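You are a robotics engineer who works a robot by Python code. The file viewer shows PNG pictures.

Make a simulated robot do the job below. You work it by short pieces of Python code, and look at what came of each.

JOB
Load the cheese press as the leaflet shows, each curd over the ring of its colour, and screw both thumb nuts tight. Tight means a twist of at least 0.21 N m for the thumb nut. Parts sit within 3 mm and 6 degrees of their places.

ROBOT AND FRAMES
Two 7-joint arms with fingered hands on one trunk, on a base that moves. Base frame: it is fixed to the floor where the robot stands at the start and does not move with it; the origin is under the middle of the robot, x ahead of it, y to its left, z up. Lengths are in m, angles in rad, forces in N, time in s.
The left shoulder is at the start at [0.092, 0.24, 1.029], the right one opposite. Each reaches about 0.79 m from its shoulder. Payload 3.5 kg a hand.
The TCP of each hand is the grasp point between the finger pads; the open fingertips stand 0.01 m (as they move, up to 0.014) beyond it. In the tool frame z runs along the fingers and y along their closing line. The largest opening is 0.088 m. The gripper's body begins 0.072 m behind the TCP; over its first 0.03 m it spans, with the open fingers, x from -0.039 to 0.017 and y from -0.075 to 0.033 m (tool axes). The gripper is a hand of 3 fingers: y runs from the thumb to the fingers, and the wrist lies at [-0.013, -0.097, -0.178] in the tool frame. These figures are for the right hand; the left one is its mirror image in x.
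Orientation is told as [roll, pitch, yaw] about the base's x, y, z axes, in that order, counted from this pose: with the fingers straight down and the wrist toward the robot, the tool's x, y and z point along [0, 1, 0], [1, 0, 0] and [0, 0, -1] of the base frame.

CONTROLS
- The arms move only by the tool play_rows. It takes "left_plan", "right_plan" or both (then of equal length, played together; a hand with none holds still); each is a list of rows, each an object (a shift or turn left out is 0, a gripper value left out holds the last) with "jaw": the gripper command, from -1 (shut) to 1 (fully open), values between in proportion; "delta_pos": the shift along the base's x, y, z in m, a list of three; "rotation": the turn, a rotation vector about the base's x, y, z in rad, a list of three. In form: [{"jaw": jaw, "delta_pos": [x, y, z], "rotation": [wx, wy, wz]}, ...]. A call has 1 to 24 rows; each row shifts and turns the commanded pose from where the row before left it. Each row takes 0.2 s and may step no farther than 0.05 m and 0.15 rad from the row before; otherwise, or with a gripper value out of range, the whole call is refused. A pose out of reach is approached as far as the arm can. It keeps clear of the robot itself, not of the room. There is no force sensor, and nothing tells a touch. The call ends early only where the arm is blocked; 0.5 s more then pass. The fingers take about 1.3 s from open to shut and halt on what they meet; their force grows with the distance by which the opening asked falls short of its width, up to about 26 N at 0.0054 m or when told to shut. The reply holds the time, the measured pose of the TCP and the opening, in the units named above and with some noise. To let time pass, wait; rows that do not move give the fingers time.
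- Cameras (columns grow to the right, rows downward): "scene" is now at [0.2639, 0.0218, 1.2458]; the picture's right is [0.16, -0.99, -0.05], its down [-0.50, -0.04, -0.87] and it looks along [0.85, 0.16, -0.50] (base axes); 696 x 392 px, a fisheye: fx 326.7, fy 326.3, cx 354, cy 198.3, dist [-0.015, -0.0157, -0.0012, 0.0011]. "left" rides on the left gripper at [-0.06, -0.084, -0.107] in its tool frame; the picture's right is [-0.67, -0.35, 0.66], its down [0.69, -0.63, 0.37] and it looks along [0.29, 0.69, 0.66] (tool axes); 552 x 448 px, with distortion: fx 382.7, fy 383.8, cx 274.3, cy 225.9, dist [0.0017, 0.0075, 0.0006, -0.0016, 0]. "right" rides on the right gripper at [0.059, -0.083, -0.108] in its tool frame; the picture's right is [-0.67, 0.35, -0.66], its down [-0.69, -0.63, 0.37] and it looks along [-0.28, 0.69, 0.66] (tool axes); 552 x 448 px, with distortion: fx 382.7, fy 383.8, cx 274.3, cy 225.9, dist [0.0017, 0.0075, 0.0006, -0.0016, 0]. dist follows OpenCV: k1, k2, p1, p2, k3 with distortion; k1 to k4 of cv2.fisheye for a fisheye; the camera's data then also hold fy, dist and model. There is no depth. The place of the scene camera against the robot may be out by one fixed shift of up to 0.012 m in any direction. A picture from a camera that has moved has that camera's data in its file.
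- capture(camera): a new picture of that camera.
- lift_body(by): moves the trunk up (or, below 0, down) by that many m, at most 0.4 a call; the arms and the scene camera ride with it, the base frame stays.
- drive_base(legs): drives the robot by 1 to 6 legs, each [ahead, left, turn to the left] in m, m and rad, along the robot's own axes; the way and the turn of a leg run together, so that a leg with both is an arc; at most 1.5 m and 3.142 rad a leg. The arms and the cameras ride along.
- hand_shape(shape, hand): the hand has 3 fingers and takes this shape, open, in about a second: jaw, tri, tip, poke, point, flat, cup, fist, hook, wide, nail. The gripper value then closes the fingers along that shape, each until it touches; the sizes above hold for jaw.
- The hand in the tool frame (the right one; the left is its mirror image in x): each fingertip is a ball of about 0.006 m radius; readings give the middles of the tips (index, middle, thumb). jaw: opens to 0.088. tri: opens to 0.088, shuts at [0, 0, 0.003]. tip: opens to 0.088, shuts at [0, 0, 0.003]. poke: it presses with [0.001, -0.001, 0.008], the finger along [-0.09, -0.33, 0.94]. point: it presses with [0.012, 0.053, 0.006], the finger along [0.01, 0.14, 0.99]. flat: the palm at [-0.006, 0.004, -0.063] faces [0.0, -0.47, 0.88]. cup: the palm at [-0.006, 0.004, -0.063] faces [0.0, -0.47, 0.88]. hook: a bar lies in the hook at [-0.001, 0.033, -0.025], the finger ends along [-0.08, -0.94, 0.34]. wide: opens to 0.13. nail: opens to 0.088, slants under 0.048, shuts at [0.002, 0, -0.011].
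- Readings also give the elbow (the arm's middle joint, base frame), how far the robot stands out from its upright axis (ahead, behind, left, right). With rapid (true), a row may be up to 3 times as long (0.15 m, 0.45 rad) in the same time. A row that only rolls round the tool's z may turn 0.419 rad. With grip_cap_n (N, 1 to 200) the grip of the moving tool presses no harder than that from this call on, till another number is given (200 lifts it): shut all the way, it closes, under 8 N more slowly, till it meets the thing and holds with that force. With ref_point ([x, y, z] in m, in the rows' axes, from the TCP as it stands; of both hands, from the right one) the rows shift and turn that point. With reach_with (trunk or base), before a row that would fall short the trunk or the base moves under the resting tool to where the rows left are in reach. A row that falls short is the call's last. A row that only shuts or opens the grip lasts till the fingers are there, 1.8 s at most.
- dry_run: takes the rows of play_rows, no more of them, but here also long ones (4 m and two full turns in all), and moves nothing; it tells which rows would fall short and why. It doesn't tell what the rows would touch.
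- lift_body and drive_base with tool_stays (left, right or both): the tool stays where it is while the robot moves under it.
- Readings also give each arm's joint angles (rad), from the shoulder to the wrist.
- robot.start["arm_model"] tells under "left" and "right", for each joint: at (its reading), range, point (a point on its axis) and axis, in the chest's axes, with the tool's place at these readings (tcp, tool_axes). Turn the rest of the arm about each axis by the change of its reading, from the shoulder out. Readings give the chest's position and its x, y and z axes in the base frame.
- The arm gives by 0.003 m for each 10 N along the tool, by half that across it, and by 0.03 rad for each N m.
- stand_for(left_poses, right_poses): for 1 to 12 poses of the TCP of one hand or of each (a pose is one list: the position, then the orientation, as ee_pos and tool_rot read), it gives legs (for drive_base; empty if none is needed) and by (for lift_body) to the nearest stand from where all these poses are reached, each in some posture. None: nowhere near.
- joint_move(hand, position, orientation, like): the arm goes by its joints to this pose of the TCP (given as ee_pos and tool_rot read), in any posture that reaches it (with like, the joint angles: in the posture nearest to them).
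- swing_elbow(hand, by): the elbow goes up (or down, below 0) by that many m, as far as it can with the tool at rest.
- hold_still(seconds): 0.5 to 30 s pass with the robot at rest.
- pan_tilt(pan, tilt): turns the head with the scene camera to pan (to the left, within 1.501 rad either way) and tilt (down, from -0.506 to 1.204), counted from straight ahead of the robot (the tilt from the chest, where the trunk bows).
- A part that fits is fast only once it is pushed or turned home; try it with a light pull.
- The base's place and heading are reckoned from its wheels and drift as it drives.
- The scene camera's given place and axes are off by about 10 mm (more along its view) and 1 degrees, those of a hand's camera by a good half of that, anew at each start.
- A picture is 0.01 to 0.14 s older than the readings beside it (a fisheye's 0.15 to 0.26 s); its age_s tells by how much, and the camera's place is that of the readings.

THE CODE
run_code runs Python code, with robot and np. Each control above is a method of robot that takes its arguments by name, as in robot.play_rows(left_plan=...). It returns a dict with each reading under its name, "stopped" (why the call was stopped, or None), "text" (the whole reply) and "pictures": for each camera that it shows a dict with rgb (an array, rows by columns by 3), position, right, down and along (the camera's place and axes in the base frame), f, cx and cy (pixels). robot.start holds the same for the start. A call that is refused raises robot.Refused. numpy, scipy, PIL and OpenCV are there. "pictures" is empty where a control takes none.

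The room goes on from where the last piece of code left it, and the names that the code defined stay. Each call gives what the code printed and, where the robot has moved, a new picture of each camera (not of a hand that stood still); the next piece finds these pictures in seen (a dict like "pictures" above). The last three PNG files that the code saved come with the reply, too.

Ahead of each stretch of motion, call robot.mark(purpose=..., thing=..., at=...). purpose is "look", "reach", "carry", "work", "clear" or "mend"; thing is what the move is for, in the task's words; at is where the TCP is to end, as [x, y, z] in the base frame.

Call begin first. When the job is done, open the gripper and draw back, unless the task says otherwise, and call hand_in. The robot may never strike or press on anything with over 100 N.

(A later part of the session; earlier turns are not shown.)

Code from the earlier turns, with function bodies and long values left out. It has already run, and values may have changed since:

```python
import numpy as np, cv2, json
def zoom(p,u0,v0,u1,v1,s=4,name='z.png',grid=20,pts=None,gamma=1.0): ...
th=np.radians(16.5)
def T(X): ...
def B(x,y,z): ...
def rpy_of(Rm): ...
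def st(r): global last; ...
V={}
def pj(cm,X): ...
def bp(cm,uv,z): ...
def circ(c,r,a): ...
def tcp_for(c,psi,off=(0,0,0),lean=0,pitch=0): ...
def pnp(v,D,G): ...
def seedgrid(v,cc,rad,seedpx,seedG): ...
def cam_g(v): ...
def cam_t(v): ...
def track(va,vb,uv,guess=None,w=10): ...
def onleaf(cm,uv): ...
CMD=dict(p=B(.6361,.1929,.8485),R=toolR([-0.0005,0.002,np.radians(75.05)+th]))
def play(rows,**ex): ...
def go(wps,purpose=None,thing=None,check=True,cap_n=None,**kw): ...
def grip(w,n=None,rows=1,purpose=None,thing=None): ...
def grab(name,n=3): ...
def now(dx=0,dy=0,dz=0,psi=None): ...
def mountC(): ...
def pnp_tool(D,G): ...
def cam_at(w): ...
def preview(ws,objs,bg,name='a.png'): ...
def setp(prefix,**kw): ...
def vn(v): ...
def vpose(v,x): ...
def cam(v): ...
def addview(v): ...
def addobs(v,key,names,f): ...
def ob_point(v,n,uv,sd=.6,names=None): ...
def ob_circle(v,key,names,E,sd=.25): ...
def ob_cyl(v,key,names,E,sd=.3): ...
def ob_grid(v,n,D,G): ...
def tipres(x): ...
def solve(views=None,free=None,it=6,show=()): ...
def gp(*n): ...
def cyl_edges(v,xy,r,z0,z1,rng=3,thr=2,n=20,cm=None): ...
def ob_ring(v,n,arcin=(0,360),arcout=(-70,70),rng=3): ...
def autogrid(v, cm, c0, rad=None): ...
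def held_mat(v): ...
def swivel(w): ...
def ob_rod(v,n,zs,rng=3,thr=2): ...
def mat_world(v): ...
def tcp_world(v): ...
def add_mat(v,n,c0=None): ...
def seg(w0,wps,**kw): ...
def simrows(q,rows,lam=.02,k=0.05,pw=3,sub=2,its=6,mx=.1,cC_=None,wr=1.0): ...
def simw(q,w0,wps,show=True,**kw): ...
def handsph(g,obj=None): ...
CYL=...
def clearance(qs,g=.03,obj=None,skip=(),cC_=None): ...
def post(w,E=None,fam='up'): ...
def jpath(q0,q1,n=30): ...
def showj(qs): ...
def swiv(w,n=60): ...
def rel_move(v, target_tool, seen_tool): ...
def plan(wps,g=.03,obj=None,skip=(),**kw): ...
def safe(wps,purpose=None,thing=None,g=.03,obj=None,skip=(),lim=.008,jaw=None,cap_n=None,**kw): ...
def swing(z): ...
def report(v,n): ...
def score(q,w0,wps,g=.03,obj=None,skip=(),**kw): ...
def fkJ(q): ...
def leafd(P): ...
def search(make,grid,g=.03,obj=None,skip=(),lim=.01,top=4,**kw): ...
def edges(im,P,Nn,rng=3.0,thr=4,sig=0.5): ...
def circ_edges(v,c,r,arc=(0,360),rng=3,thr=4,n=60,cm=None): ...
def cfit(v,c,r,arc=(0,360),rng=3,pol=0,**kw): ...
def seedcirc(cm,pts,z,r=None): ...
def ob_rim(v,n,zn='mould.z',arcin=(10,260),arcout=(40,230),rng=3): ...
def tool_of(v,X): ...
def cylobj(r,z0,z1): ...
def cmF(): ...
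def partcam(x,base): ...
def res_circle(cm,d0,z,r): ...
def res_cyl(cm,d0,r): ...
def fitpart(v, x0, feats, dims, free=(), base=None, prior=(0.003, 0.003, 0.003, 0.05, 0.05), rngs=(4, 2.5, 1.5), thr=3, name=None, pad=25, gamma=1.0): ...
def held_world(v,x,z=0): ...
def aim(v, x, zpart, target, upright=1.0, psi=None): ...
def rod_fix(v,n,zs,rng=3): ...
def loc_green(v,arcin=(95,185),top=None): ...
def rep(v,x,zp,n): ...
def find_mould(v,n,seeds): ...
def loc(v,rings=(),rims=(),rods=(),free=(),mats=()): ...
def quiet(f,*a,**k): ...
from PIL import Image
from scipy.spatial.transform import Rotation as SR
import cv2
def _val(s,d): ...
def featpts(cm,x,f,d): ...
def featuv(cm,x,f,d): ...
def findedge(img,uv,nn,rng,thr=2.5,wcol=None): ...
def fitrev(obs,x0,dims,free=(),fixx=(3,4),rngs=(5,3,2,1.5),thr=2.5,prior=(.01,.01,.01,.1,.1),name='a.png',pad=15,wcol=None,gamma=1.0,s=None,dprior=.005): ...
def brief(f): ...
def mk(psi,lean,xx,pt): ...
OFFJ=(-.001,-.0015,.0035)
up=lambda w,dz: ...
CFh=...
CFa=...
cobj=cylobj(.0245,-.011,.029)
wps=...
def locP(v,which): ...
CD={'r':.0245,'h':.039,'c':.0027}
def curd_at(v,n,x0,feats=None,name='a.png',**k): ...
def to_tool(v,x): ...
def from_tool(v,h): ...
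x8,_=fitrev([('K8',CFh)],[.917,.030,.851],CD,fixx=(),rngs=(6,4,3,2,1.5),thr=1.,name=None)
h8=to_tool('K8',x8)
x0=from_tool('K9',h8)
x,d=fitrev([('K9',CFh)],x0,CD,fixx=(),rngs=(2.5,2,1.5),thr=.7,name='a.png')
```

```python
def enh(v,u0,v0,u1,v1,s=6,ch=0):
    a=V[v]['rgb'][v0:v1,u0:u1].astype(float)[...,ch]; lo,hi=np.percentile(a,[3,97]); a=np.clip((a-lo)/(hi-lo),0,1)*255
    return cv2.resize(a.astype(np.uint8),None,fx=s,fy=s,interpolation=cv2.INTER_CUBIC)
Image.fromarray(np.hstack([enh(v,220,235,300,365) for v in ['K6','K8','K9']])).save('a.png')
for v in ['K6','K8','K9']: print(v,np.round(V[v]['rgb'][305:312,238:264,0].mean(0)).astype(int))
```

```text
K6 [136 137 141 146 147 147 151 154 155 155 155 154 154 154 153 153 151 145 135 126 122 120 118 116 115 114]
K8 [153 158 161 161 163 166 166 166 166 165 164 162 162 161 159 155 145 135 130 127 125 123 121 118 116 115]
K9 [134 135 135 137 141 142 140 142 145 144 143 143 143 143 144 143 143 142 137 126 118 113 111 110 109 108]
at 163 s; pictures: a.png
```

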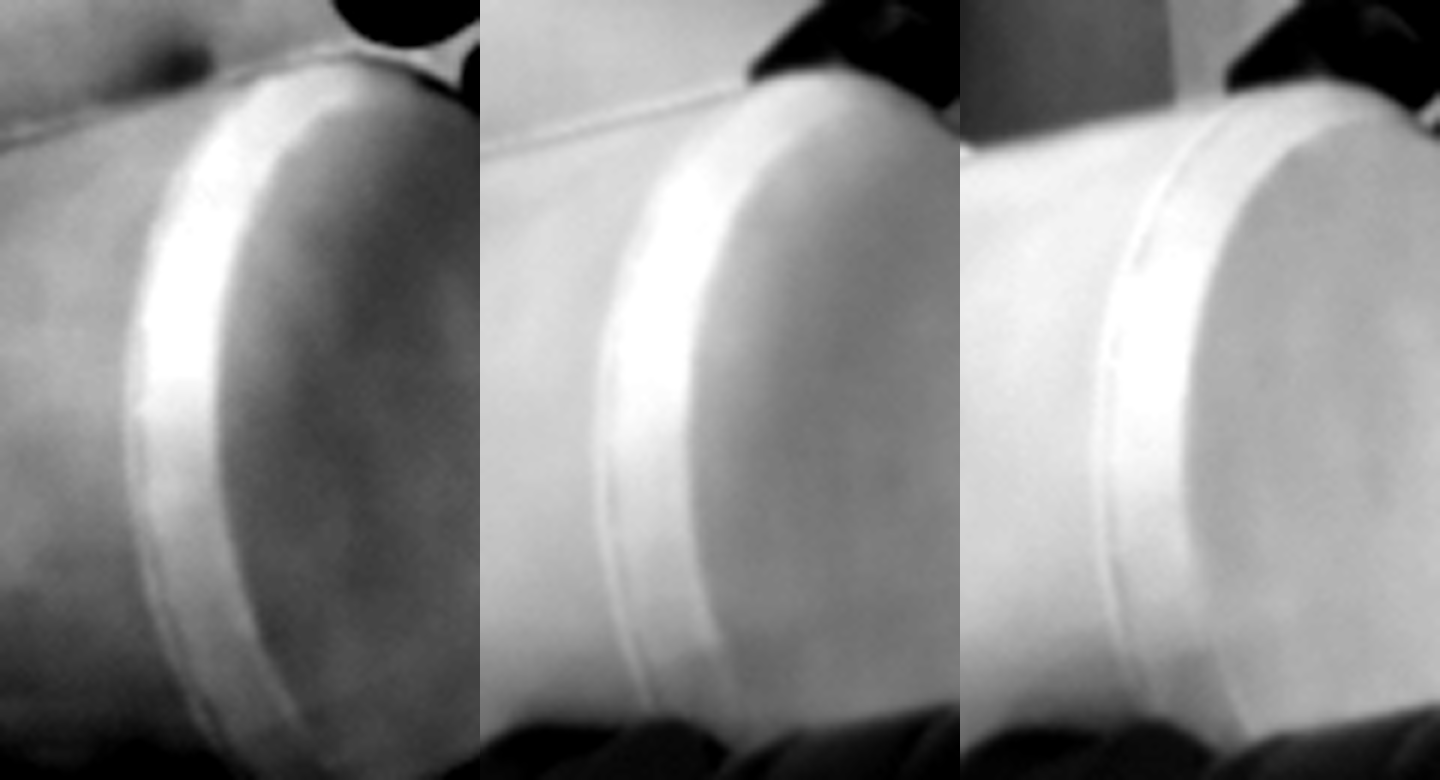

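```python
CFh=[('c','h','r-c',[(-10,60)],0),('s','h-c-.002','c+.003','r',(1,)),('c','c','r',[(105,220)],0),('c','h','r-c',[(105,205)],0)]
for v,x0 in [('K1',[.918,.032,.8305]),('K2',[.918,.032,.8305]),('K6',[.917,.030,.8305])]:
    x,d=fitrev([(v,CFh)],x0,CD,free=('h','c'),fixx=(3,4),rngs=(5,3,2,1.5),thr=.7,name=None)
x,d=fitrev([('K8',CFh)],x8,CD,fixx=(),rngs=(4,3,2,1.5),thr=.7,name=None);print(to_tool('K8',x))
x,d=fitrev([('K9',CFh)],[.9562,.3417,.8961,0,0],CD,fixx=(),rngs=(5,4,3,2,1.5),thr=.7,name='a.png')
print(to_tool('K9',x),(x[:2]-gp('mR.x','mR.y'))*1e3)
```

```text
fit [0.919  0.0323 0.8292 0.     0.    ] {'h': 0.0397, 'c': 0.0029} sd mm [0.36 0.09 0.5  0.22 0.06]
    [(11, 11, 0.01, 0.08), (10, 10, 0.0, 0.06), (17, 19, -0.03, 0.09), (14, 16, 0.03, 0.22)]
fit [0.9195 0.0325 0.829  0.     0.    ] {'h': 0.0398, 'c': 0.0029} sd mm [0.33 0.08 0.45 0.19 0.06]
    [(11, 11, -0.07, 0.15), (10, 10, -0.01, 0.06), (17, 19, -0.04, 0.1), (15, 16, -0.0, 0.12)]
fit [0.919  0.0302 0.8284 0.     0.    ] {'h': 0.0398, 'c': 0.003} sd mm [0.35 0.09 0.46 0.21 0.06]
    [(11, 11, -0.02, 0.1), (10, 10, -0.04, 0.08), (18, 19, -0.07, 0.22), (15, 16, 0.06, 0.16)]
fit [0.9173 0.0283 0.849  0.0112 0.0157] {} sd mm [0.11 0.07 0.11 2.29 1.49]
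    [(11, 11, 0.05, 0.13), (10, 10, -0.02, 0.06), (19, 19, -0.06, 0.16), (16, 16, -0.0, 0.2)]
(array([ 0.0021, -0.0021,  0.0288]), array([-0.192 ,  0.0027, -0.9814]))
fit [0.9552 0.3416 0.8967 0.0367 0.0504] {} sd mm [0.13 0.1  0.12 2.87 1.67]
    [(11, 11, -0.03, 0.08), (10, 10, -0.07, 0.18), (19, 19, -0.05, 0.2), (16, 16, -0.05, 0.14)]
(array([ 0.0024, -0.0024,  0.0288]), array([-0.2235,  0.0061, -0.9747])) [-0.8354 -1.2916]
at 163 s; pictures: a.png
```

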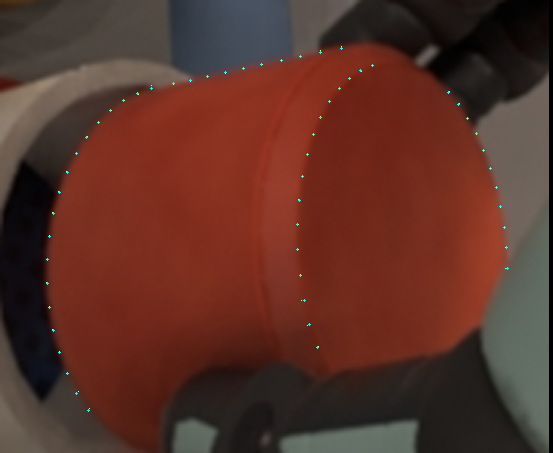

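```python
CD={'r':.0245,'h':.0399,'c':.003}
x,d=fitrev([('K8',CFh)],x8,CD,fixx=(),rngs=(4,3,2,1.5),thr=.7,name=None);print(to_tool('K8',x))
x,d=fitrev([('K9',CFh)],[.9562,.3417,.8961,0,0],CD,fixx=(),rngs=(5,4,3,2,1.5),thr=.7,name=None)
print(to_tool('K9',x),(x[:2]-gp('mR.x','mR.y'))*1e3); x9=x
print(tcp_world('K9')[0]-T(CMD['p']))
```

```text
fit [0.9181 0.0284 0.8477 0.0094 0.0026] {} sd mm [0.1  0.06 0.11 2.02 1.44]
    [(11, 11, -0.05, 0.24), (10, 10, 0.02, 0.09), (19, 19, -0.0, 0.09), (16, 16, 0.02, 0.13)]
(array([ 0.0017, -0.0014,  0.0301]), array([-0.181 , -0.0043, -0.9835]))
fit [0.9562 0.3418 0.8954 0.0326 0.0369] {} sd mm [0.12 0.08 0.12 2.28 1.62]
    [(11, 11, 0.0, 0.15), (10, 10, 0.04, 0.18), (18, 19, -0.06, 0.13), (16, 16, -0.03, 0.11)]
(array([ 0.002 , -0.0017,  0.0302]), array([-0.2109,  0.0005, -0.9775])) [ 0.1416 -1.1379]
[-0.001  -0.0011 -0.0005]
at 163 s; pictures: none, as the robot has not moved
```

```python
RTm=np.array([[np.cos(th),np.sin(th),0],[-np.sin(th),np.cos(th),0],[0,0,1]])
print(np.abs(RTm@np.array([1.,2,3])-T(np.array([1.,2,3]))).max())
def wp_of(p,Rw):
    o=rpy_of(RTm.T@Rw); 
    sav=dict(CMD); CMD['p']=np.array(B(*p)); CMD['R']=RTm.T@Rw; w=now(); CMD.update(sav); return tuple(float(a) for a in w)
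def aimw(v,x,target,up_=1.0,dpsi=0,zp=0):
    ax=SR.from_rotvec([x[3],x[4],0]).apply([0,0,1.]); ft=np.array(x[:3])+zp*ax
    c=np.cross(ax,[0,0,1.]); Rc=SR.from_rotvec([0,0,np.radians(dpsi)]).as_matrix()@SR.from_rotvec(c*up_).as_matrix()
    pt,_=tcp_world(v); pc=T(CMD['p']); Rw=RTm@CMD['R']
    return wp_of(pc+(np.array(target)-ft)+(Rc-np.eye(3))@(pt-ft),Rc@Rw)
mR=gp('mR.x','mR.y')
w=aimw('K9',x9,[*mR,.8918]); print(w,now())
r=go([w],'carry','red curd',v=.004,w=.03,blend=0,ease=False)
grab('K10')
LR=([('red',None,(100,255)),('yel',(125,235),(100,250))],[('mY',(0,360),(-90,90))],[])
quiet(loc,'K10',*LR)
def curd_at(v,n,h,feats=None,name='a.png',**k):
    x,d=fitrev([(v,feats or CFh)],from_tool(v,h),CD,fixx=(),rngs=(4,3,2,1.5),thr=.7,name=name,**k)
    hh=to_tool(v,x)
    print(v,'off mm',np.round((x[:2]-gp(n+'.x',n+'.y'))*1e3,2),'foot z',round(x[2],4),'axis (dx,dy)',np.round([x[4],-x[3]],4),'tool',hh, 'tcp-cmd',np.round((tcp_world(v)[0]-T(CMD['p']))*1e3,1))
    return x,hh
x,h=curd_at('K10','mR',to_tool('K9',x9))
```

```text
0.0
(0.9547506320632182, 0.34811720642466687, 0.9222654826046096, 49.99820526987267, 12.321190609429989, 0.07288388860127572) (np.float64(0.9560000000000001), np.float64(0.3459999999999999), np.float64(0.926), np.float64(49.99999999999996), np.float64(9.500000000000004), np.float64(0.0))
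t 163.3 stop None TCP [0.9547 0.3466 0.9222] rp [-0.213 -0.002] psi 49.6 gap 0.0403 q [0.138, 1.724, -1.312, 1.491, 2.532, 0.286, -0.749] E [0.755 0.209 1.352] clr 0.093
   cmd [0.9548 0.3481 0.9223] err mm/mrad [-0.1 -1.5 -0.1  3.8 -0.5 -6.6]
K10 red ring.ro (18, 18, 0.13) [0.2 0.  0. ]
K10 yel ring.ri (28, 28, 0.09) [-0.1 -0.1  0. ]
K10 yel ring.ro (38, 38, 0.06) [0.1 0.1 0. ]
K10 mY mould.ri (90, 90, 0.09) [ 0. -0.  0.]
K10 mY mould.ro (45, 45, 0.07) [0.  0.1 0. ]
fit [ 0.957   0.3444  0.8921  0.0028 -0.0012] {} sd mm [0.12 0.08 0.11 2.39 1.7 ]
    [(10, 11, 0.0, 0.14), (10, 10, -0.01, 0.11), (18, 19, -0.02, 0.17), (15, 16, -0.01, 0.09)]
K10 off mm [0.94 1.47] foot z 0.8921 axis (dx,dy) [-0.0012 -0.0028] tool (array([ 0.002 , -0.0016,  0.0302]), array([-0.2123, -0.0004, -0.9772])) tcp-cmd [-0.1  0.3 -0.2]
at 163 s; pictures: scene, right, a.png
```

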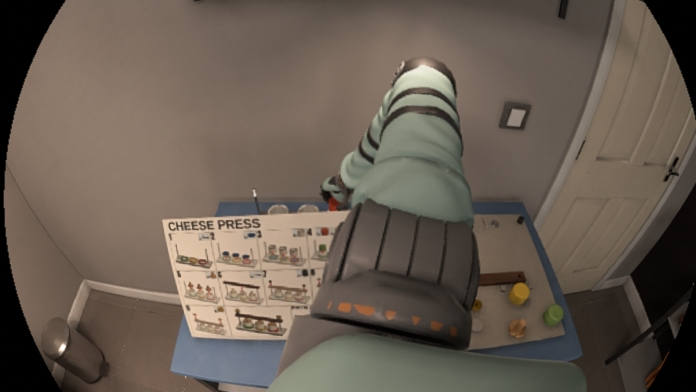

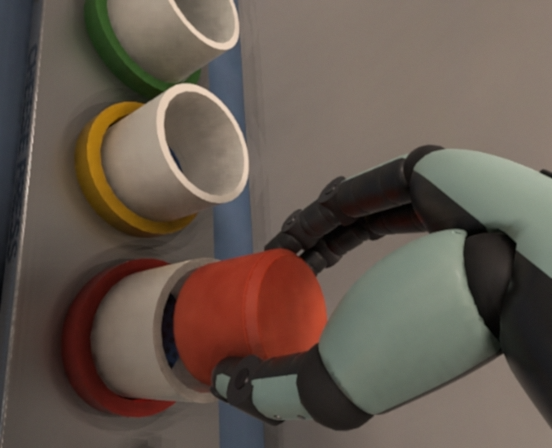

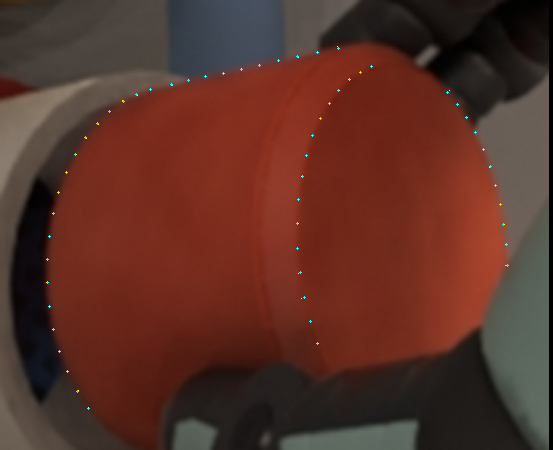

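```python
r=go([now(-.0008,-.0012,-.001),now(-.0008,-.0012,-.0185)],'carry','red curd',v=.004,blend=0,ease=False)
grab('K11'); quiet(loc,'K11',*LR)
CFi=[CFh[0],('s','h-c-.002','.022','r',(1,)),CFh[3]]
x,h2=curd_at('K11','mR',h,CFi,prior=(.002,.002,.002,.05,.05))
```

```text
t 164.8 stop None TCP [0.9544 0.3459 0.9041] rp [-0.213  0.001] psi 49.7 gap 0.0403 q [0.122, 1.667, -1.302, 1.44, 2.496, 0.293, -0.731] E [0.755 0.212 1.335] clr 0.086
   cmd [0.954  0.3469 0.9038] err mm/mrad [ 0.5 -1.   0.3  1.5  1.4 -5.6]
K11 red ring.ro (17, 17, 0.07) [0.1 0.  0. ]
K11 yel ring.ri (28, 28, 0.09) [-0.1 -0.1  0. ]
K11 yel ring.ro (38, 38, 0.08) [0.1 0.1 0. ]
K11 mY mould.ri (90, 90, 0.08) [-0. -0.  0.]
K11 mY mould.ro (45, 45, 0.05) [0.  0.1 0. ]
fit [ 0.9581  0.3431  0.8726  0.0078 -0.0065] {} sd mm [1.2  0.35 0.71 4.73 5.53]
    [(11, 11, 0.01, 0.08), (10, 10, 0.04, 0.25), (14, 16, -0.01, 0.1)]
K11 off mm [2.01 0.15] foot z 0.8726 axis (dx,dy) [-0.0065 -0.0078] tool (array([0.0013, 0.    , 0.0315]), array([-0.2116, -0.0096, -0.9773])) tcp-cmd [ 0.  -0.4 -0.2]
at 165 s; pictures: scene, right, a.png
```

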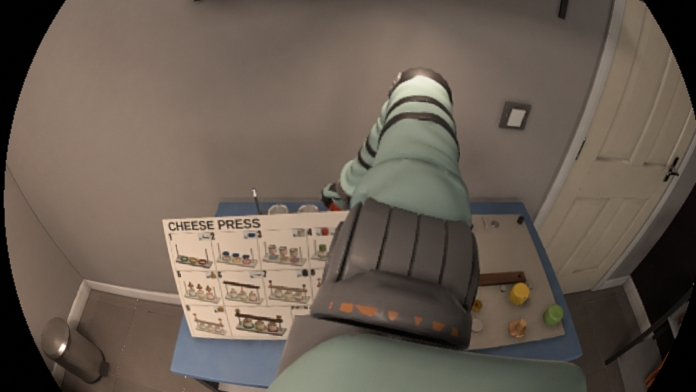

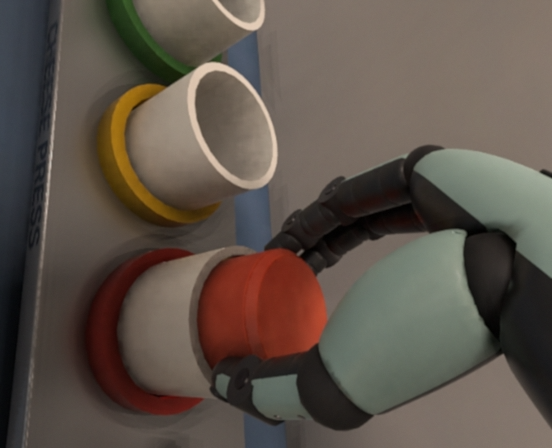

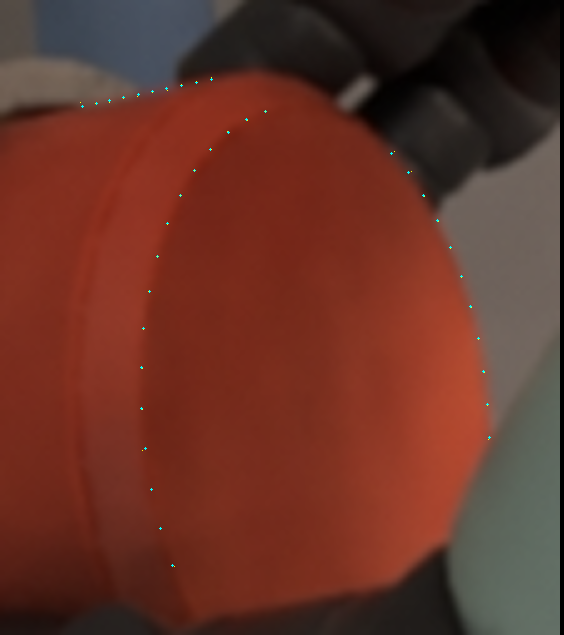

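```python
grip(.068,200,purpose='clear',thing='red curd')
grab('K12'); quiet(loc,'K12',*LR)
zoom(V['K12'],80,220,340,420,s=4,name='a.png',grid=20,pts=pj(cam('K12'),circ([*mR,.882],.0215,np.linspace(0,6.28,30))))
```

```text
t 166.3 stop None TCP [0.9543 0.3459 0.9045] rp [-0.213 -0.001] psi 49.7 gap 0.0706 q [0.122, 1.669, -1.302, 1.44, 2.496, 0.293, -0.731] E [0.755 0.212 1.335] clr 0.086
   cmd [0.954  0.3469 0.9038] err mm/mrad [ 0.4 -1.   0.7  3.1  0.1 -5.6]
[[0.0051, 0.0403, 0.0028], [-0.0099, 0.0399, 0.0042], [0.0002, -0.0408, 0.003]]
K12 red ring.ro (18, 18, 0.13) [0.1 0.  0. ]
K12 yel ring.ri (28, 28, 0.1) [-0.1 -0.1  0. ]
K12 yel ring.ro (38, 38, 0.08) [0.1 0.1 0. ]
K12 mY mould.ri (90, 90, 0.07) [ 0. -0.  0.]
K12 mY mould.ro (45, 45, 0.06) [0.1 0.1 0. ]
at 166 s; pictures: scene, right, a.png
```

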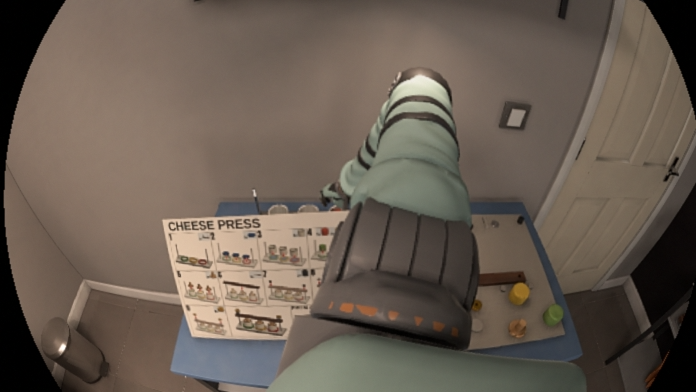

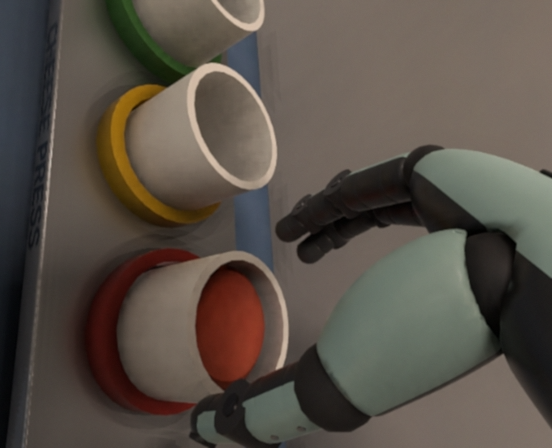

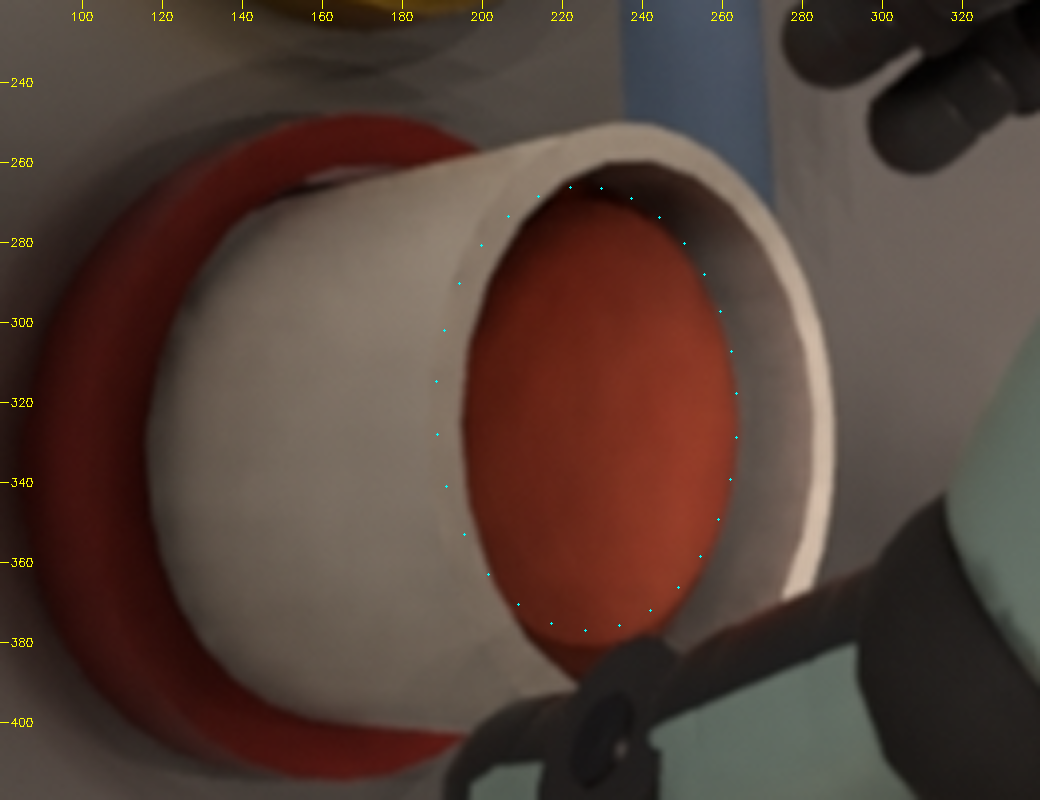

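```python
CYL['cyel']=(0.694,-0.12,0.87,0.0245); CYL['cgreen']=(0.614,-0.208,0.87,0.0245)
def mk(psi,xx,pt,pm):
    return [now(0,0,.025),(xx,.335,1.0,60,10,pt),(xx,.25,1.0,65,8,pt),(.84,.06,.98,pm,3,0),(.694,-.118,.94,psi,0,0),(.694,-.118,.905,psi,0,0)]
search(mk,[(0,15,30,45,60),(.978,),(0,-4,-7),(40,55)],g=.068,skip=('mR',),top=8)
```

```text
0.55 (15, 0.978, -7, 40) 0.55 0.32 [-0.81  1.25 -1.63  1.25  1.52  1.56  0.18  0.66  0.05  1.27] {'leaf': (0.023, 0, 16), 'wall': (0.021, 3, 1), 'rodR': (0.016, 2, 2), 'mY': (0.025, 0, 0)}
0.55 (15, 0.978, -7, 55) 0.55 0.31 [-0.82  1.25 -1.62  1.25  1.52  1.56  0.18  0.66  0.05  1.27] {'leaf': (0.023, 0, 16), 'wall': (0.021, 3, 1), 'rodR': (0.016, 2, 2), 'mY': (0.025, 0, 0)}
0.55 (0, 0.978, -7, 40) 0.55 0.35 [-0.78  1.31 -1.64  1.39  1.72  1.46  0.31  0.68  0.06  1.28] {'leaf': (0.023, 0, 16), 'wall': (0.021, 3, 1), 'rodR': (0.016, 2, 2), 'fol3': (0.033, 20, 2), 'mY': (0.025, 0, 0)}
0.55 (0, 0.978, -7, 55) 0.55 0.34 [-0.78  1.31 -1.63  1.39  1.72  1.45  0.31  0.67  0.06  1.28] {'leaf': (0.024, 0, 16), 'wall': (0.022, 3, 1), 'rodR': (0.016, 2, 2), 'fol3': (0.033, 21, 2), 'mY': (0.025, 0, 0)}
0.55 (30, 0.978, -7, 40) 0.55 0.3 [-0.83  1.19 -1.63  1.09  1.32  1.65  0.07  0.65  0.04  1.27] {'leaf': (0.023, 0, 16), 'wall': (0.021, 3, 1), 'rodR': (0.016, 2, 2), 'cgreen': (0.037, 20, 2), 'mY': (0.025, 0, 0)}
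0.59 (30, 0.978, -7, 55) 0.55 0.29 [-0.84  1.19 -1.61  1.09  1.32  1.65  0.07  0.65  0.04  1.27] {'leaf': (0.023, 0, 16), 'wall': (0.021, 3, 1), 'rodR': (0.016, 2, 2), 'cgreen': (0.037, 20, 2), 'mY': (0.025, 0, 0)}
0.6 (45, 0.978, -7, 40) 0.55 0.28 [-0.84  1.13 -1.61  0.91  1.12  1.74 -0.03  0.64  0.03  1.26] {'leaf': (0.023, 0, 16), 'wall': (0.021, 3, 1), 'rodR': (0.016, 2, 2), 'cgreen': (0.032, 20, 2), 'mY': (0.025, 0, 0)}
0.62 (60, 0.978, -7, 40) 0.55 0.28 [-0.85  1.07 -1.6   0.7   0.92  1.83 -0.13  0.62  0.02  1.24] {'leaf': (0.023, 0, 16), 'wall': (0.021, 3, 1), 'rodR': (0.016, 2, 2), 'cgreen': (0.034, 20, 2), 'mY': (0.025, 0, 0)}
at 166 s; pictures: none, as the robot has not moved
```

```python
wps=[now(0,0,.025),(.978,.335,1.0,60,10,-7),(.978,.25,1.0,65,8,-7),(.84,.06,.98,42,3,0),(.692,-.118,.93,30,0,0),(.692,-.118,.895,30,0,0)]
r=safe(wps,'reach','yellow curd',g=.068,skip=('mR',),jaw=.068)
grab('L1')
x,d=fitrev([('L1',[CFa[0],CFa[2],CFa[3]])],[.694,-.12,.8297],CD,fixx=(2,3,4),rngs=(12,8,5,3,2),thr=2.,name='a.png')
```

```text
plan n 21 end q [-0.82  1.16 -1.62  1.05  1.33  1.63  0.08] E [0.64 0.04 1.26] maxdq 0.55 mg 0.30 err 0.000 {'leaf': (0.023, 0, 16), 'wall': (0.022, 3, 1), 'rodR': (0.016, 2, 2), 'cgreen': (0.03, 20, 2), 'mY': (0.025, 0, 0)}
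t 171.7 stop None TCP [ 0.6917 -0.1198  0.8947] rp [-0.002  0.003] psi 29.9 gap 0.0697 q [-0.885, 1.162, -1.484, 1.049, 1.279, 1.559, 0.103] E [0.64  0.034 1.269] clr 0.339
   cmd [ 0.692 -0.118  0.895] err mm/mrad [-0.3 -1.8 -0.3 -3.2  1.6 -2.6]
fit [ 0.6925 -0.1265  0.8297  0.      0.    ] {} sd mm [0.04 0.04]
    [(20, 23, -0.08, 0.47), (11, 20, 0.41, 0.42), (21, 23, 0.01, 0.14)]
at 172 s; pictures: scene, right, a.png
```

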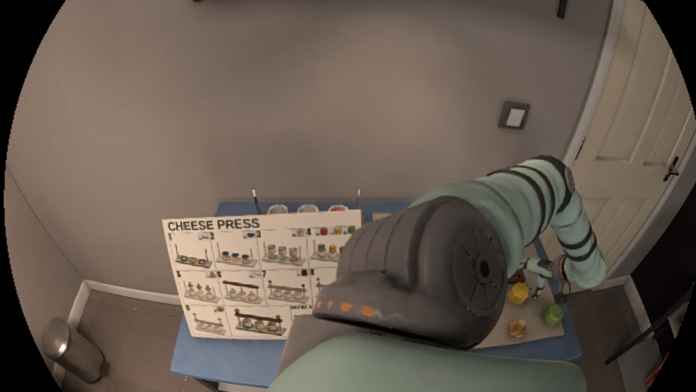

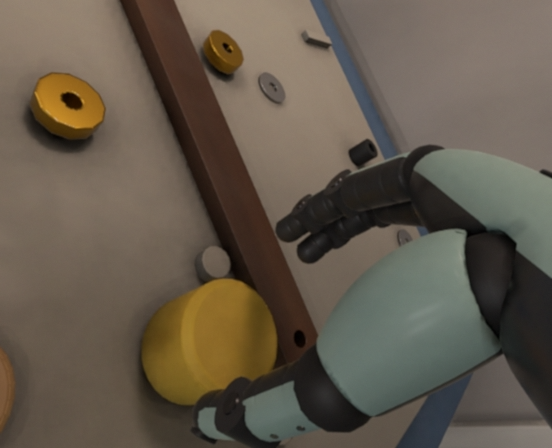

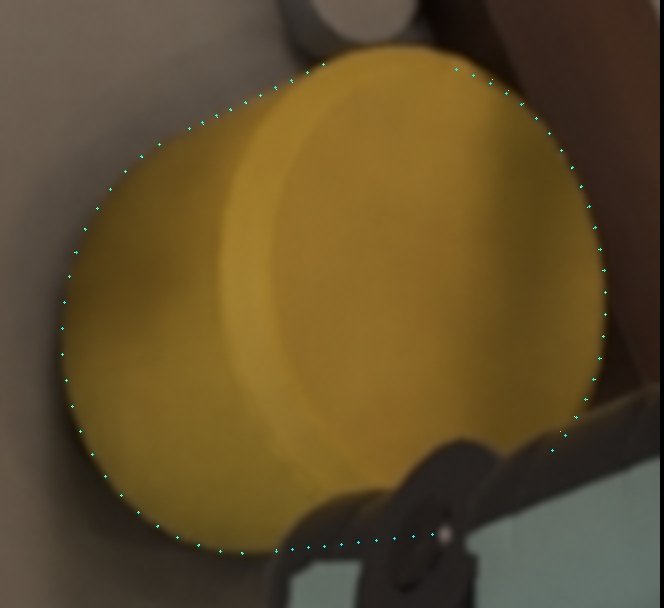

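```python
cm=cam('L1')
zoom(V['L1'],170,200,340,380,s=5,name='a.png',grid=10,gamma=.7)
zoom(V['L1'],20,10,300,160,s=4,name='b.png',grid=10,gamma=.8)
for z in (.835,.84,.845,.85): print(z,bp(cm,(215,262),z),bp(cm,(299,338),z))
wg=tcp_for((.6925,-.1265,.8557),30,OFFJ,0,0); print(wg)
```

```text
0.835 [ 0.7238 -0.0928  0.835 ] [ 0.7595 -0.1528  0.835 ]
0.84 [ 0.7198 -0.0932  0.84  ] [ 0.7544 -0.1514  0.84  ]
0.845 [ 0.7158 -0.0936  0.845 ] [ 0.7493 -0.1499  0.845 ]
0.85 [ 0.7118 -0.094   0.85  ] [ 0.7442 -0.1485  0.85  ]
(np.float64(0.6932990381056766), np.float64(-0.12488397459621556), np.float64(0.8592), 30, 0, 0)
at 172 s; pictures: a.png, b.png
```

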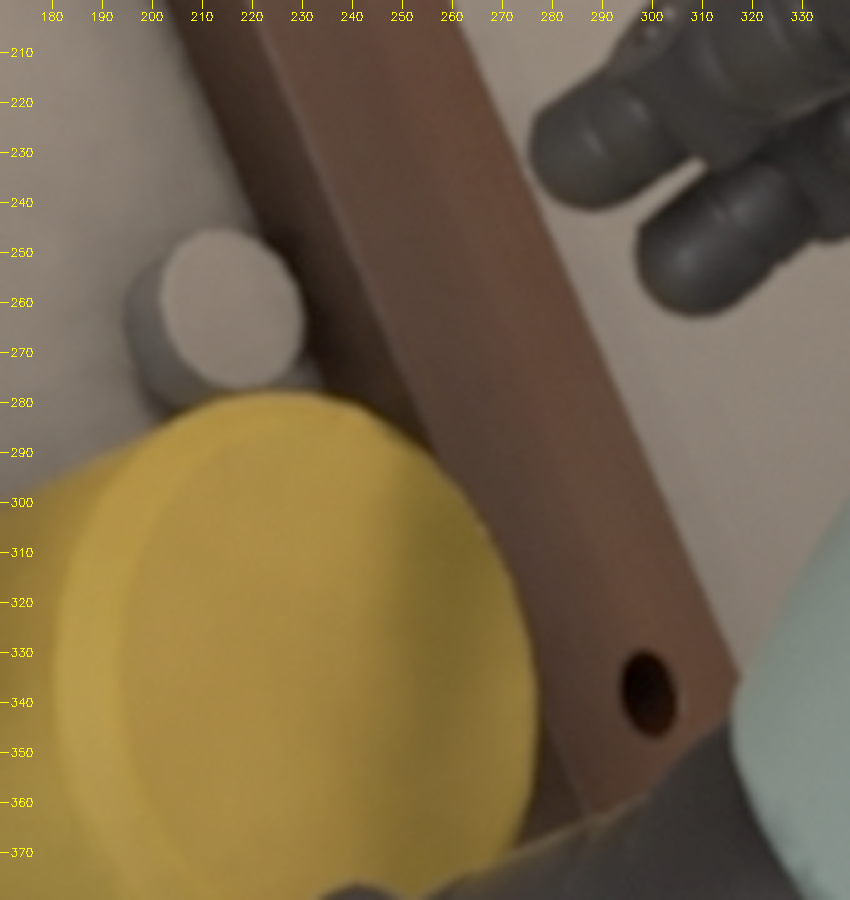

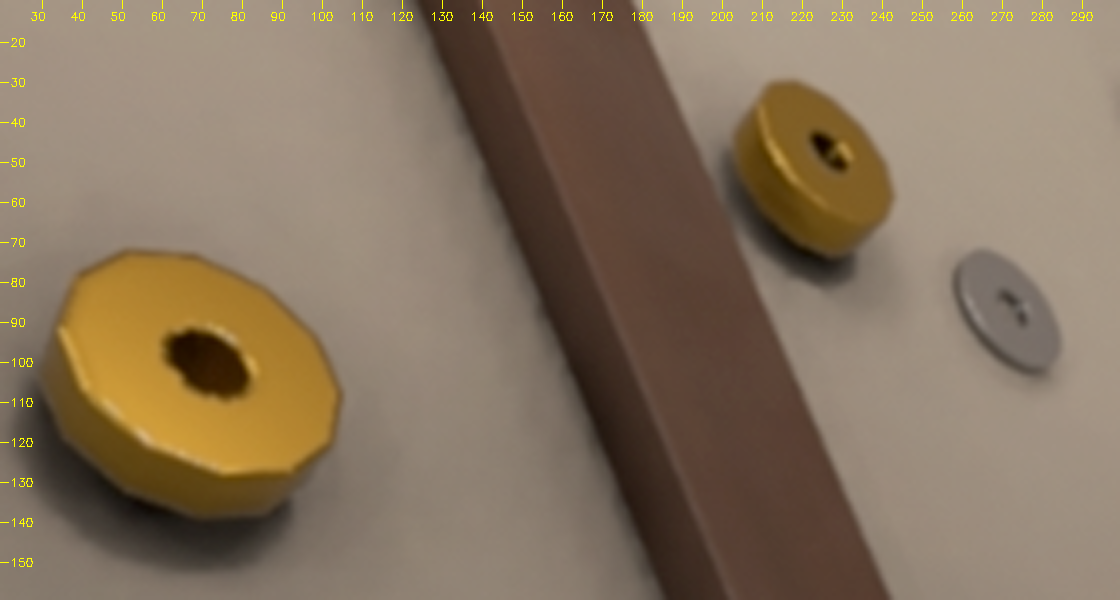

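```python
wg=(.6935,-.1241,.8587,30,0,0)
r=safe([up(wg,.02),wg],'reach','yellow curd',g=.068,skip=('cyel',),v=.02)
grab('L2')
x,d=fitrev([('L2',CFh)],[.6925,-.1265,.8297],CD,fixx=(3,4),rngs=(6,4,3,2,1.5),thr=.7,name='a.png')
print(tool_of('L2',x[:3]+[0,0,.026]))
```

```text
plan n 3 end q [-0.83  1.02 -1.5   0.82  1.29  1.5   0.21] E [0.62 0.03 1.23] maxdq 0.11 mg 0.28 err 0.000 {'table': (0.018, 2, 1), 'cgreen': (0.012, 2, 8)}
t 172.7 stop None TCP [ 0.6928 -0.1255  0.8589] rp [0.001 0.002] psi 29.9 gap 0.0697 q [-0.833, 1.025, -1.487, 0.829, 1.283, 1.491, 0.204] E [0.612 0.029 1.235] clr 0.339
   cmd [ 0.6935 -0.1241  0.8587] err mm/mrad [-0.7 -1.4  0.2 -0.1  2.2 -1.6]
fit [ 0.6937 -0.1271  0.8293  0.      0.    ] {} sd mm [0.1  0.04 0.13]
    [(11, 11, -0.16, 0.22), (10, 10, -0.02, 0.17), (19, 19, 0.1, 0.15), (11, 16, -1.21, 1.21)]
[-0.0022  0.0001  0.0029]
at 173 s; pictures: scene, right, a.png
```

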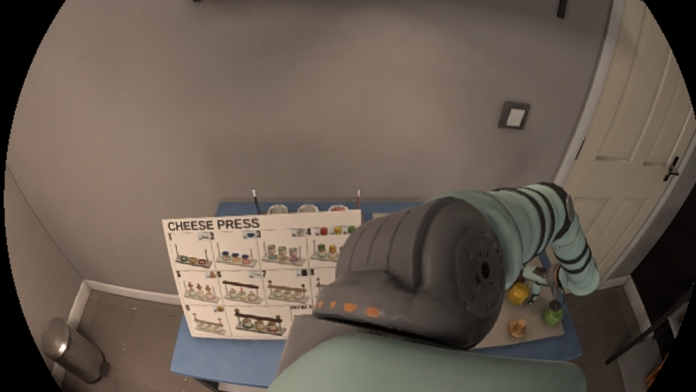

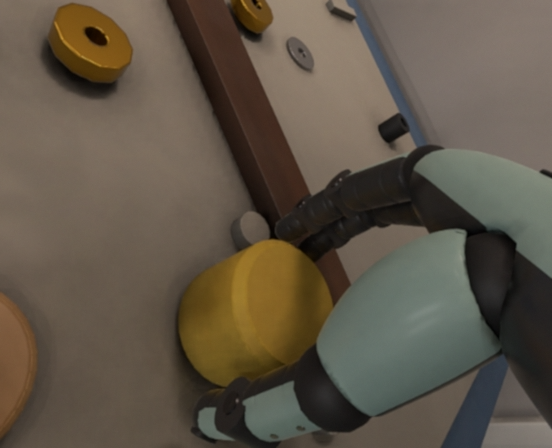

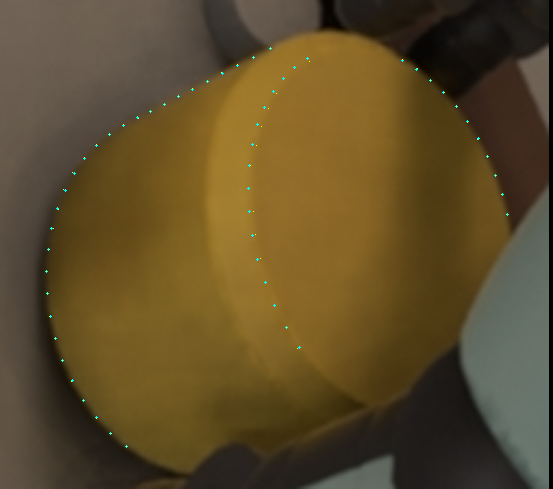

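```python
x,d=fitrev([('L2',CFh)],[.6925,-.1265,.8297],CD,free=('h','c'),fixx=(3,4),rngs=(6,4,3,2,1.5),thr=.7,name=None)
CYL.pop('cyel',None)
grip(0,15,purpose='reach',thing='yellow curd')
r=go([now(0,0,.018)],'carry','yellow curd',v=.008)
grab('L3'); print(last['right_fingertips'])
x,d=fitrev([('L3',CFh)],x[:3]+[0,0,.018],CD,fixx=(),rngs=(6,4,3,2,1.5),thr=.7,name='a.png')
hy=to_tool('L3',x); print(hy)
mY=gp('mY.x','mY.y')
def mk(psi,xx,pt,pm,ln):
    wt=tcp_for((*mY,.897),psi,hy[0],0,0)
    return [now(0,0,.05),(.84,.06,1.0,45,0,0),(xx,.24,1.026,pm,ln,pt),(xx,.345,1.026,pm,ln,pt),up(wt,.045),wt]
search(mk,[(50,55,60),(.978,),(0,-4),(60,70),(0,5)],g=.045,obj=cobj,skip=('mY',),top=6)
```

```text
fit [ 0.6938 -0.1271  0.8287  0.      0.    ] {'h': 0.0406, 'c': 0.0034} sd mm [0.33 0.04 0.54 0.25 0.06]
    [(11, 11, -0.03, 0.19), (10, 10, 0.02, 0.16), (18, 19, 0.03, 0.11), (14, 16, 0.0, 0.14)]
t 174.7 stop None TCP [ 0.6929 -0.1256  0.8589] rp [0.001 0.003] psi 29.8 gap 0.0397 q [-0.833, 1.026, -1.487, 0.833, 1.285, 1.489, 0.202] E [0.612 0.029 1.235] clr 0.339
   cmd [ 0.6935 -0.1241  0.8587] err mm/mrad [-0.6 -1.5  0.2 -0.6  3.1 -3.6]
[[0.0047, 0.0227, 0.0035], [-0.0102, 0.0241, 0.0016], [-0.0005, -0.0299, 0.0017]]
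t 175.9 stop None TCP [ 0.6932 -0.1245  0.8767] rp [-0.001  0.001] psi 29.8 gap 0.0394 q [-0.843, 1.089, -1.524, 0.929, 1.299, 1.541, 0.154] E [0.626 0.03  1.248] clr 0.338
   cmd [ 0.6935 -0.1241  0.8767] err mm/mrad [-0.3 -0.4  0.  -1.4  0.4 -3.6]
[[0.0047, 0.0227, 0.0035], [-0.0087, 0.0244, 0.0027], [-0.0005, -0.0299, 0.0017]]
fit [ 0.6908 -0.1297  0.848   0.0016 -0.0006] {} sd mm [0.11 0.07 0.16 2.76 1.95]
    [(11, 11, -0.12, 0.39), (10, 10, -0.36, 0.36), (19, 19, -0.04, 0.14), (14, 16, -0.19, 0.37)]
(array([-0.0031, -0.0043,  0.0281]), array([-0.0021, -0.0021, -1.    ]))
0.38 (60, 0.978, 0, 70, 0) 0.21 0.25 [ 0.19  1.58 -1.14  1.22  0.    0.22  1.71  0.76  0.22  1.31] {'wall': (0.032, 16, 11), 'table': (0.036, 0, 36), 'rodR': (0.019, 16, 41), 'cgreen': (0.041, 0, 2), 'mG': (0.024, 22, 0), 'mR': (0.031, 22, 2)}
0.38 (60, 0.978, 0, 60, 0) 0.2 0.25 [ 0.18  1.58 -1.12  1.22 -0.04  0.22  1.75  0.76  0.22  1.31] {'wall': (0.028, 15, 6), 'table': (0.036, 0, 36), 'rodR': (0.019, 16, 41), 'cgreen': (0.041, 0, 2), 'mG': (0.024, 22, 0), 'mR': (0.031, 22, 2)}
0.39 (55, 0.978, 0, 60, 0) 0.24 0.25 [ 0.21  1.6  -1.17  1.26  0.01  0.12  1.84  0.76  0.23  1.32] {'leaf': (0.043, 22, 16), 'wall': (0.028, 15, 6), 'table': (0.036, 0, 36), 'rodR': (0.019, 16, 41), 'cgreen': (0.041, 0, 2), 'mG': (0.025, 22, 0), 'mR': (0.033, 22, 2)}
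0.4 (60, 0.978, 0, 70, 5) 0.25 0.25 [ 0.19  1.58 -1.14  1.22 -0.    0.22  1.72  0.76  0.22  1.31] {'wall': (0.038, 16, 6), 'table': (0.036, 0, 36), 'rodR': (0.018, 16, 41), 'cgreen': (0.041, 0, 2), 'mG': (0.024, 22, 0), 'mR': (0.031, 22, 2)}
0.42 (60, 0.978, -4, 60, 0) 0.26 0.25 [ 0.23  1.59 -1.2   1.22  0.1   0.22  1.64  0.76  0.23  1.31] {'wall': (0.03, 16, 6), 'table': (0.036, 0, 36), 'rodR': (0.018, 16, 41), 'cgreen': (0.041, 0, 2), 'mG': (0.024, 22, 0), 'mR': (0.031, 22, 2)}
0.42 (55, 0.978, 0, 70, 0) 0.27 0.25 [ 0.22  1.6  -1.18  1.26  0.04  0.12  1.81  0.76  0.23  1.32] {'leaf': (0.043, 22, 16), 'wall': (0.032, 16, 11), 'table': (0.036, 0, 36), 'rodR': (0.019, 16, 41), 'cgreen': (0.041, 0, 2), 'mG': (0.025, 22, 0), 'mR': (0.033, 22, 2)}
at 176 s; pictures: scene, right, a.png
```

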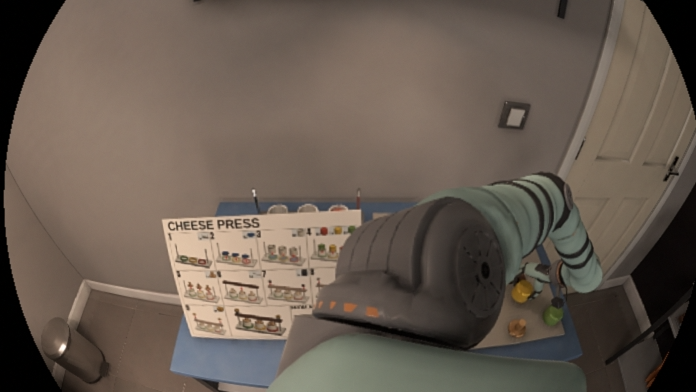

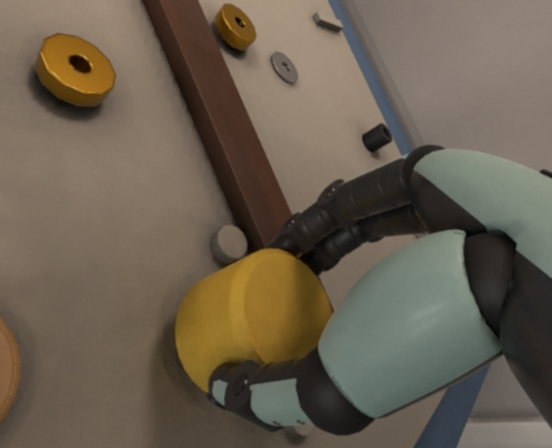

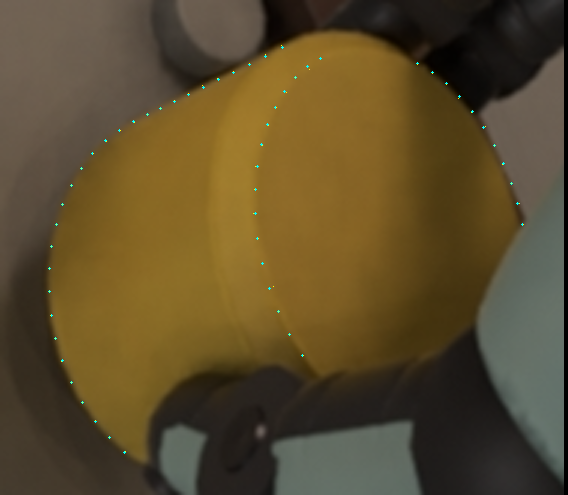

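```python
wps=mk(60,.978,0,70,0)
r=safe(wps,'carry','yellow curd',g=.045,obj=cobj,skip=('mY',),v=.035)
grab('L4')
LY=([('yel',None,(100,255)),('green',(125,235),(100,250))],[('mG',(0,360),(-90,90))],[])
loc('L4',*LY)
x,h=curd_at('L4','mY',hy)
```

```text
plan n 23 end q [ 0.19  1.58 -1.14  1.22  0.    0.22  1.71] E [0.76 0.22 1.31] maxdq 0.21 mg 0.25 err 0.000 {'wall': (0.032, 16, 11), 'table': (0.036, 0, 36), 'rodR': (0.019, 16, 41), 'cgreen': (0.041, 0, 2), 'mG': (0.024, 22, 0), 'mR': (0.031, 22, 2)}
t 181.0 stop None TCP [0.9566 0.4317 0.9255] rp [ 0.001 -0.002] psi 59.8 gap 0.0391 q [0.15, 1.585, -1.08, 1.227, -0.056, 0.216, 1.758] E [0.757 0.225 1.314] clr 0.124
   cmd [0.9566 0.4315 0.9251] err mm/mrad [-0.   0.2  0.4  2.2 -0.1 -3.2]
L4 yel ring.ro (34, 34, 0.14) [-0.8 -0.5  0. ]
L4 green ring.ri (23, 23, 0.11) [-0.8 -0.3  0. ]
L4 green ring.ro (33, 36, 0.09) [ 0.2 -0.2  0. ]
L4 mG mould.ri (90, 90, 0.09) [-0.4 -0.2  0. ]
L4 mG mould.ro (45, 45, 0.07) [0.1 0.2 0. ]
L4 yel ring.ro (36, 36, 0.12) [-0.   0.1  0. ]
L4 green ring.ri (24, 25, 0.11) [-0.2  0.1  0. ]
L4 green ring.ro (34, 36, 0.1) [ 0.2 -0.2  0. ]
L4 mG mould.ri (90, 90, 0.08) [ 0.1 -0.   0. ]
L4 mG mould.ro (45, 45, 0.06) [0.  0.1 0. ]
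fit [0.9582 0.4265 0.8949 0.001  0.0175] {} sd mm [0.08 0.09 0.13 2.74 1.51]
    [(11, 11, -0.04, 0.2), (9, 10, -0.12, 0.22), (19, 19, -0.0, 0.13), (15, 16, -0.02, 0.17)]
L4 off mm [1.01 0.2 ] foot z 0.8949 axis (dx,dy) [ 0.0175 -0.001 ] tool (array([-0.0036, -0.0043,  0.0294]), array([-0.0162,  0.0097, -0.9998])) tcp-cmd [ 0.5  0.4 -0.8]
at 181 s; pictures: scene, right, a.png
```

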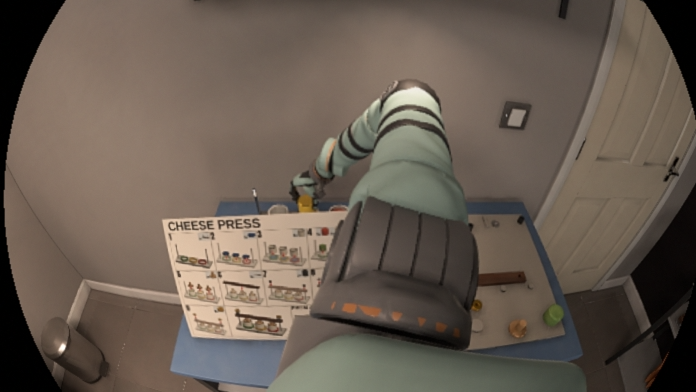

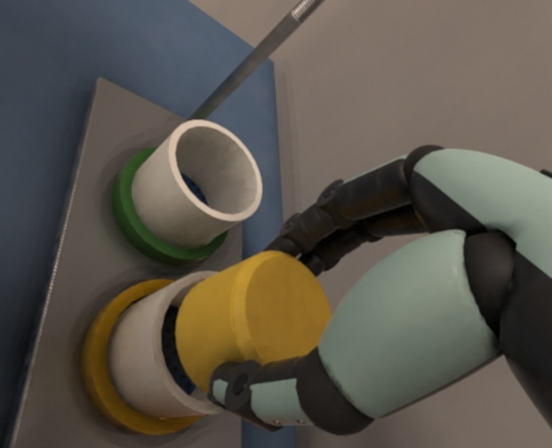

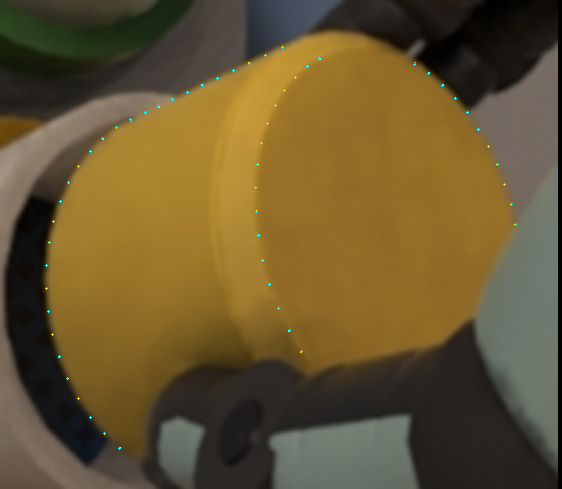

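```python
w=aimw('L4',x,[*mY,.8920],up_=.6)
r=go([w,up(w,-.018)],'carry','yellow curd',v=.004,w=.03,blend=0,ease=False)
grab('L5'); quiet(loc,'L5',*LY)
x,h2=curd_at('L5','mY',h,CFi,prior=(.001,.001,.001,.05,.05))
```

```text
t 182.7 stop None TCP [0.9556 0.4302 0.9035] rp [-0.008 -0.005] psi 59.9 gap 0.0391 q [0.129, 1.52, -1.051, 1.176, -0.052, 0.204, 1.716] E [0.757 0.223 1.293] clr 0.109
   cmd [0.9553 0.4313 0.9042] err mm/mrad [ 0.3 -1.1 -0.7  1.   1.1 -1.2]
L5 yel ring.ro (37, 37, 0.06) [0. 0. 0.]
L5 green ring.ri (28, 28, 0.13) [-0.1 -0.   0. ]
L5 green ring.ro (37, 37, 0.14) [ 0.2 -0.   0. ]
L5 mG mould.ri (90, 90, 0.06) [ 0. -0.  0.]
L5 mG mould.ro (45, 45, 0.07) [0.1 0.1 0. ]
fit [0.9563 0.4259 0.8738 0.0032 0.0097] {} sd mm [0.58 0.45 0.51 5.8  3.98]
    [(11, 11, -0.05, 0.28), (9, 10, 0.07, 0.22), (16, 16, 0.02, 0.18)]
L5 off mm [-0.83 -0.35] foot z 0.8738 axis (dx,dy) [ 0.0097 -0.0032] tool (array([-0.0036, -0.0041,  0.0296]), array([-0.0182,  0.007 , -0.9998])) tcp-cmd [-0.3 -0.  -0.8]
at 183 s; pictures: scene, right, a.png
```

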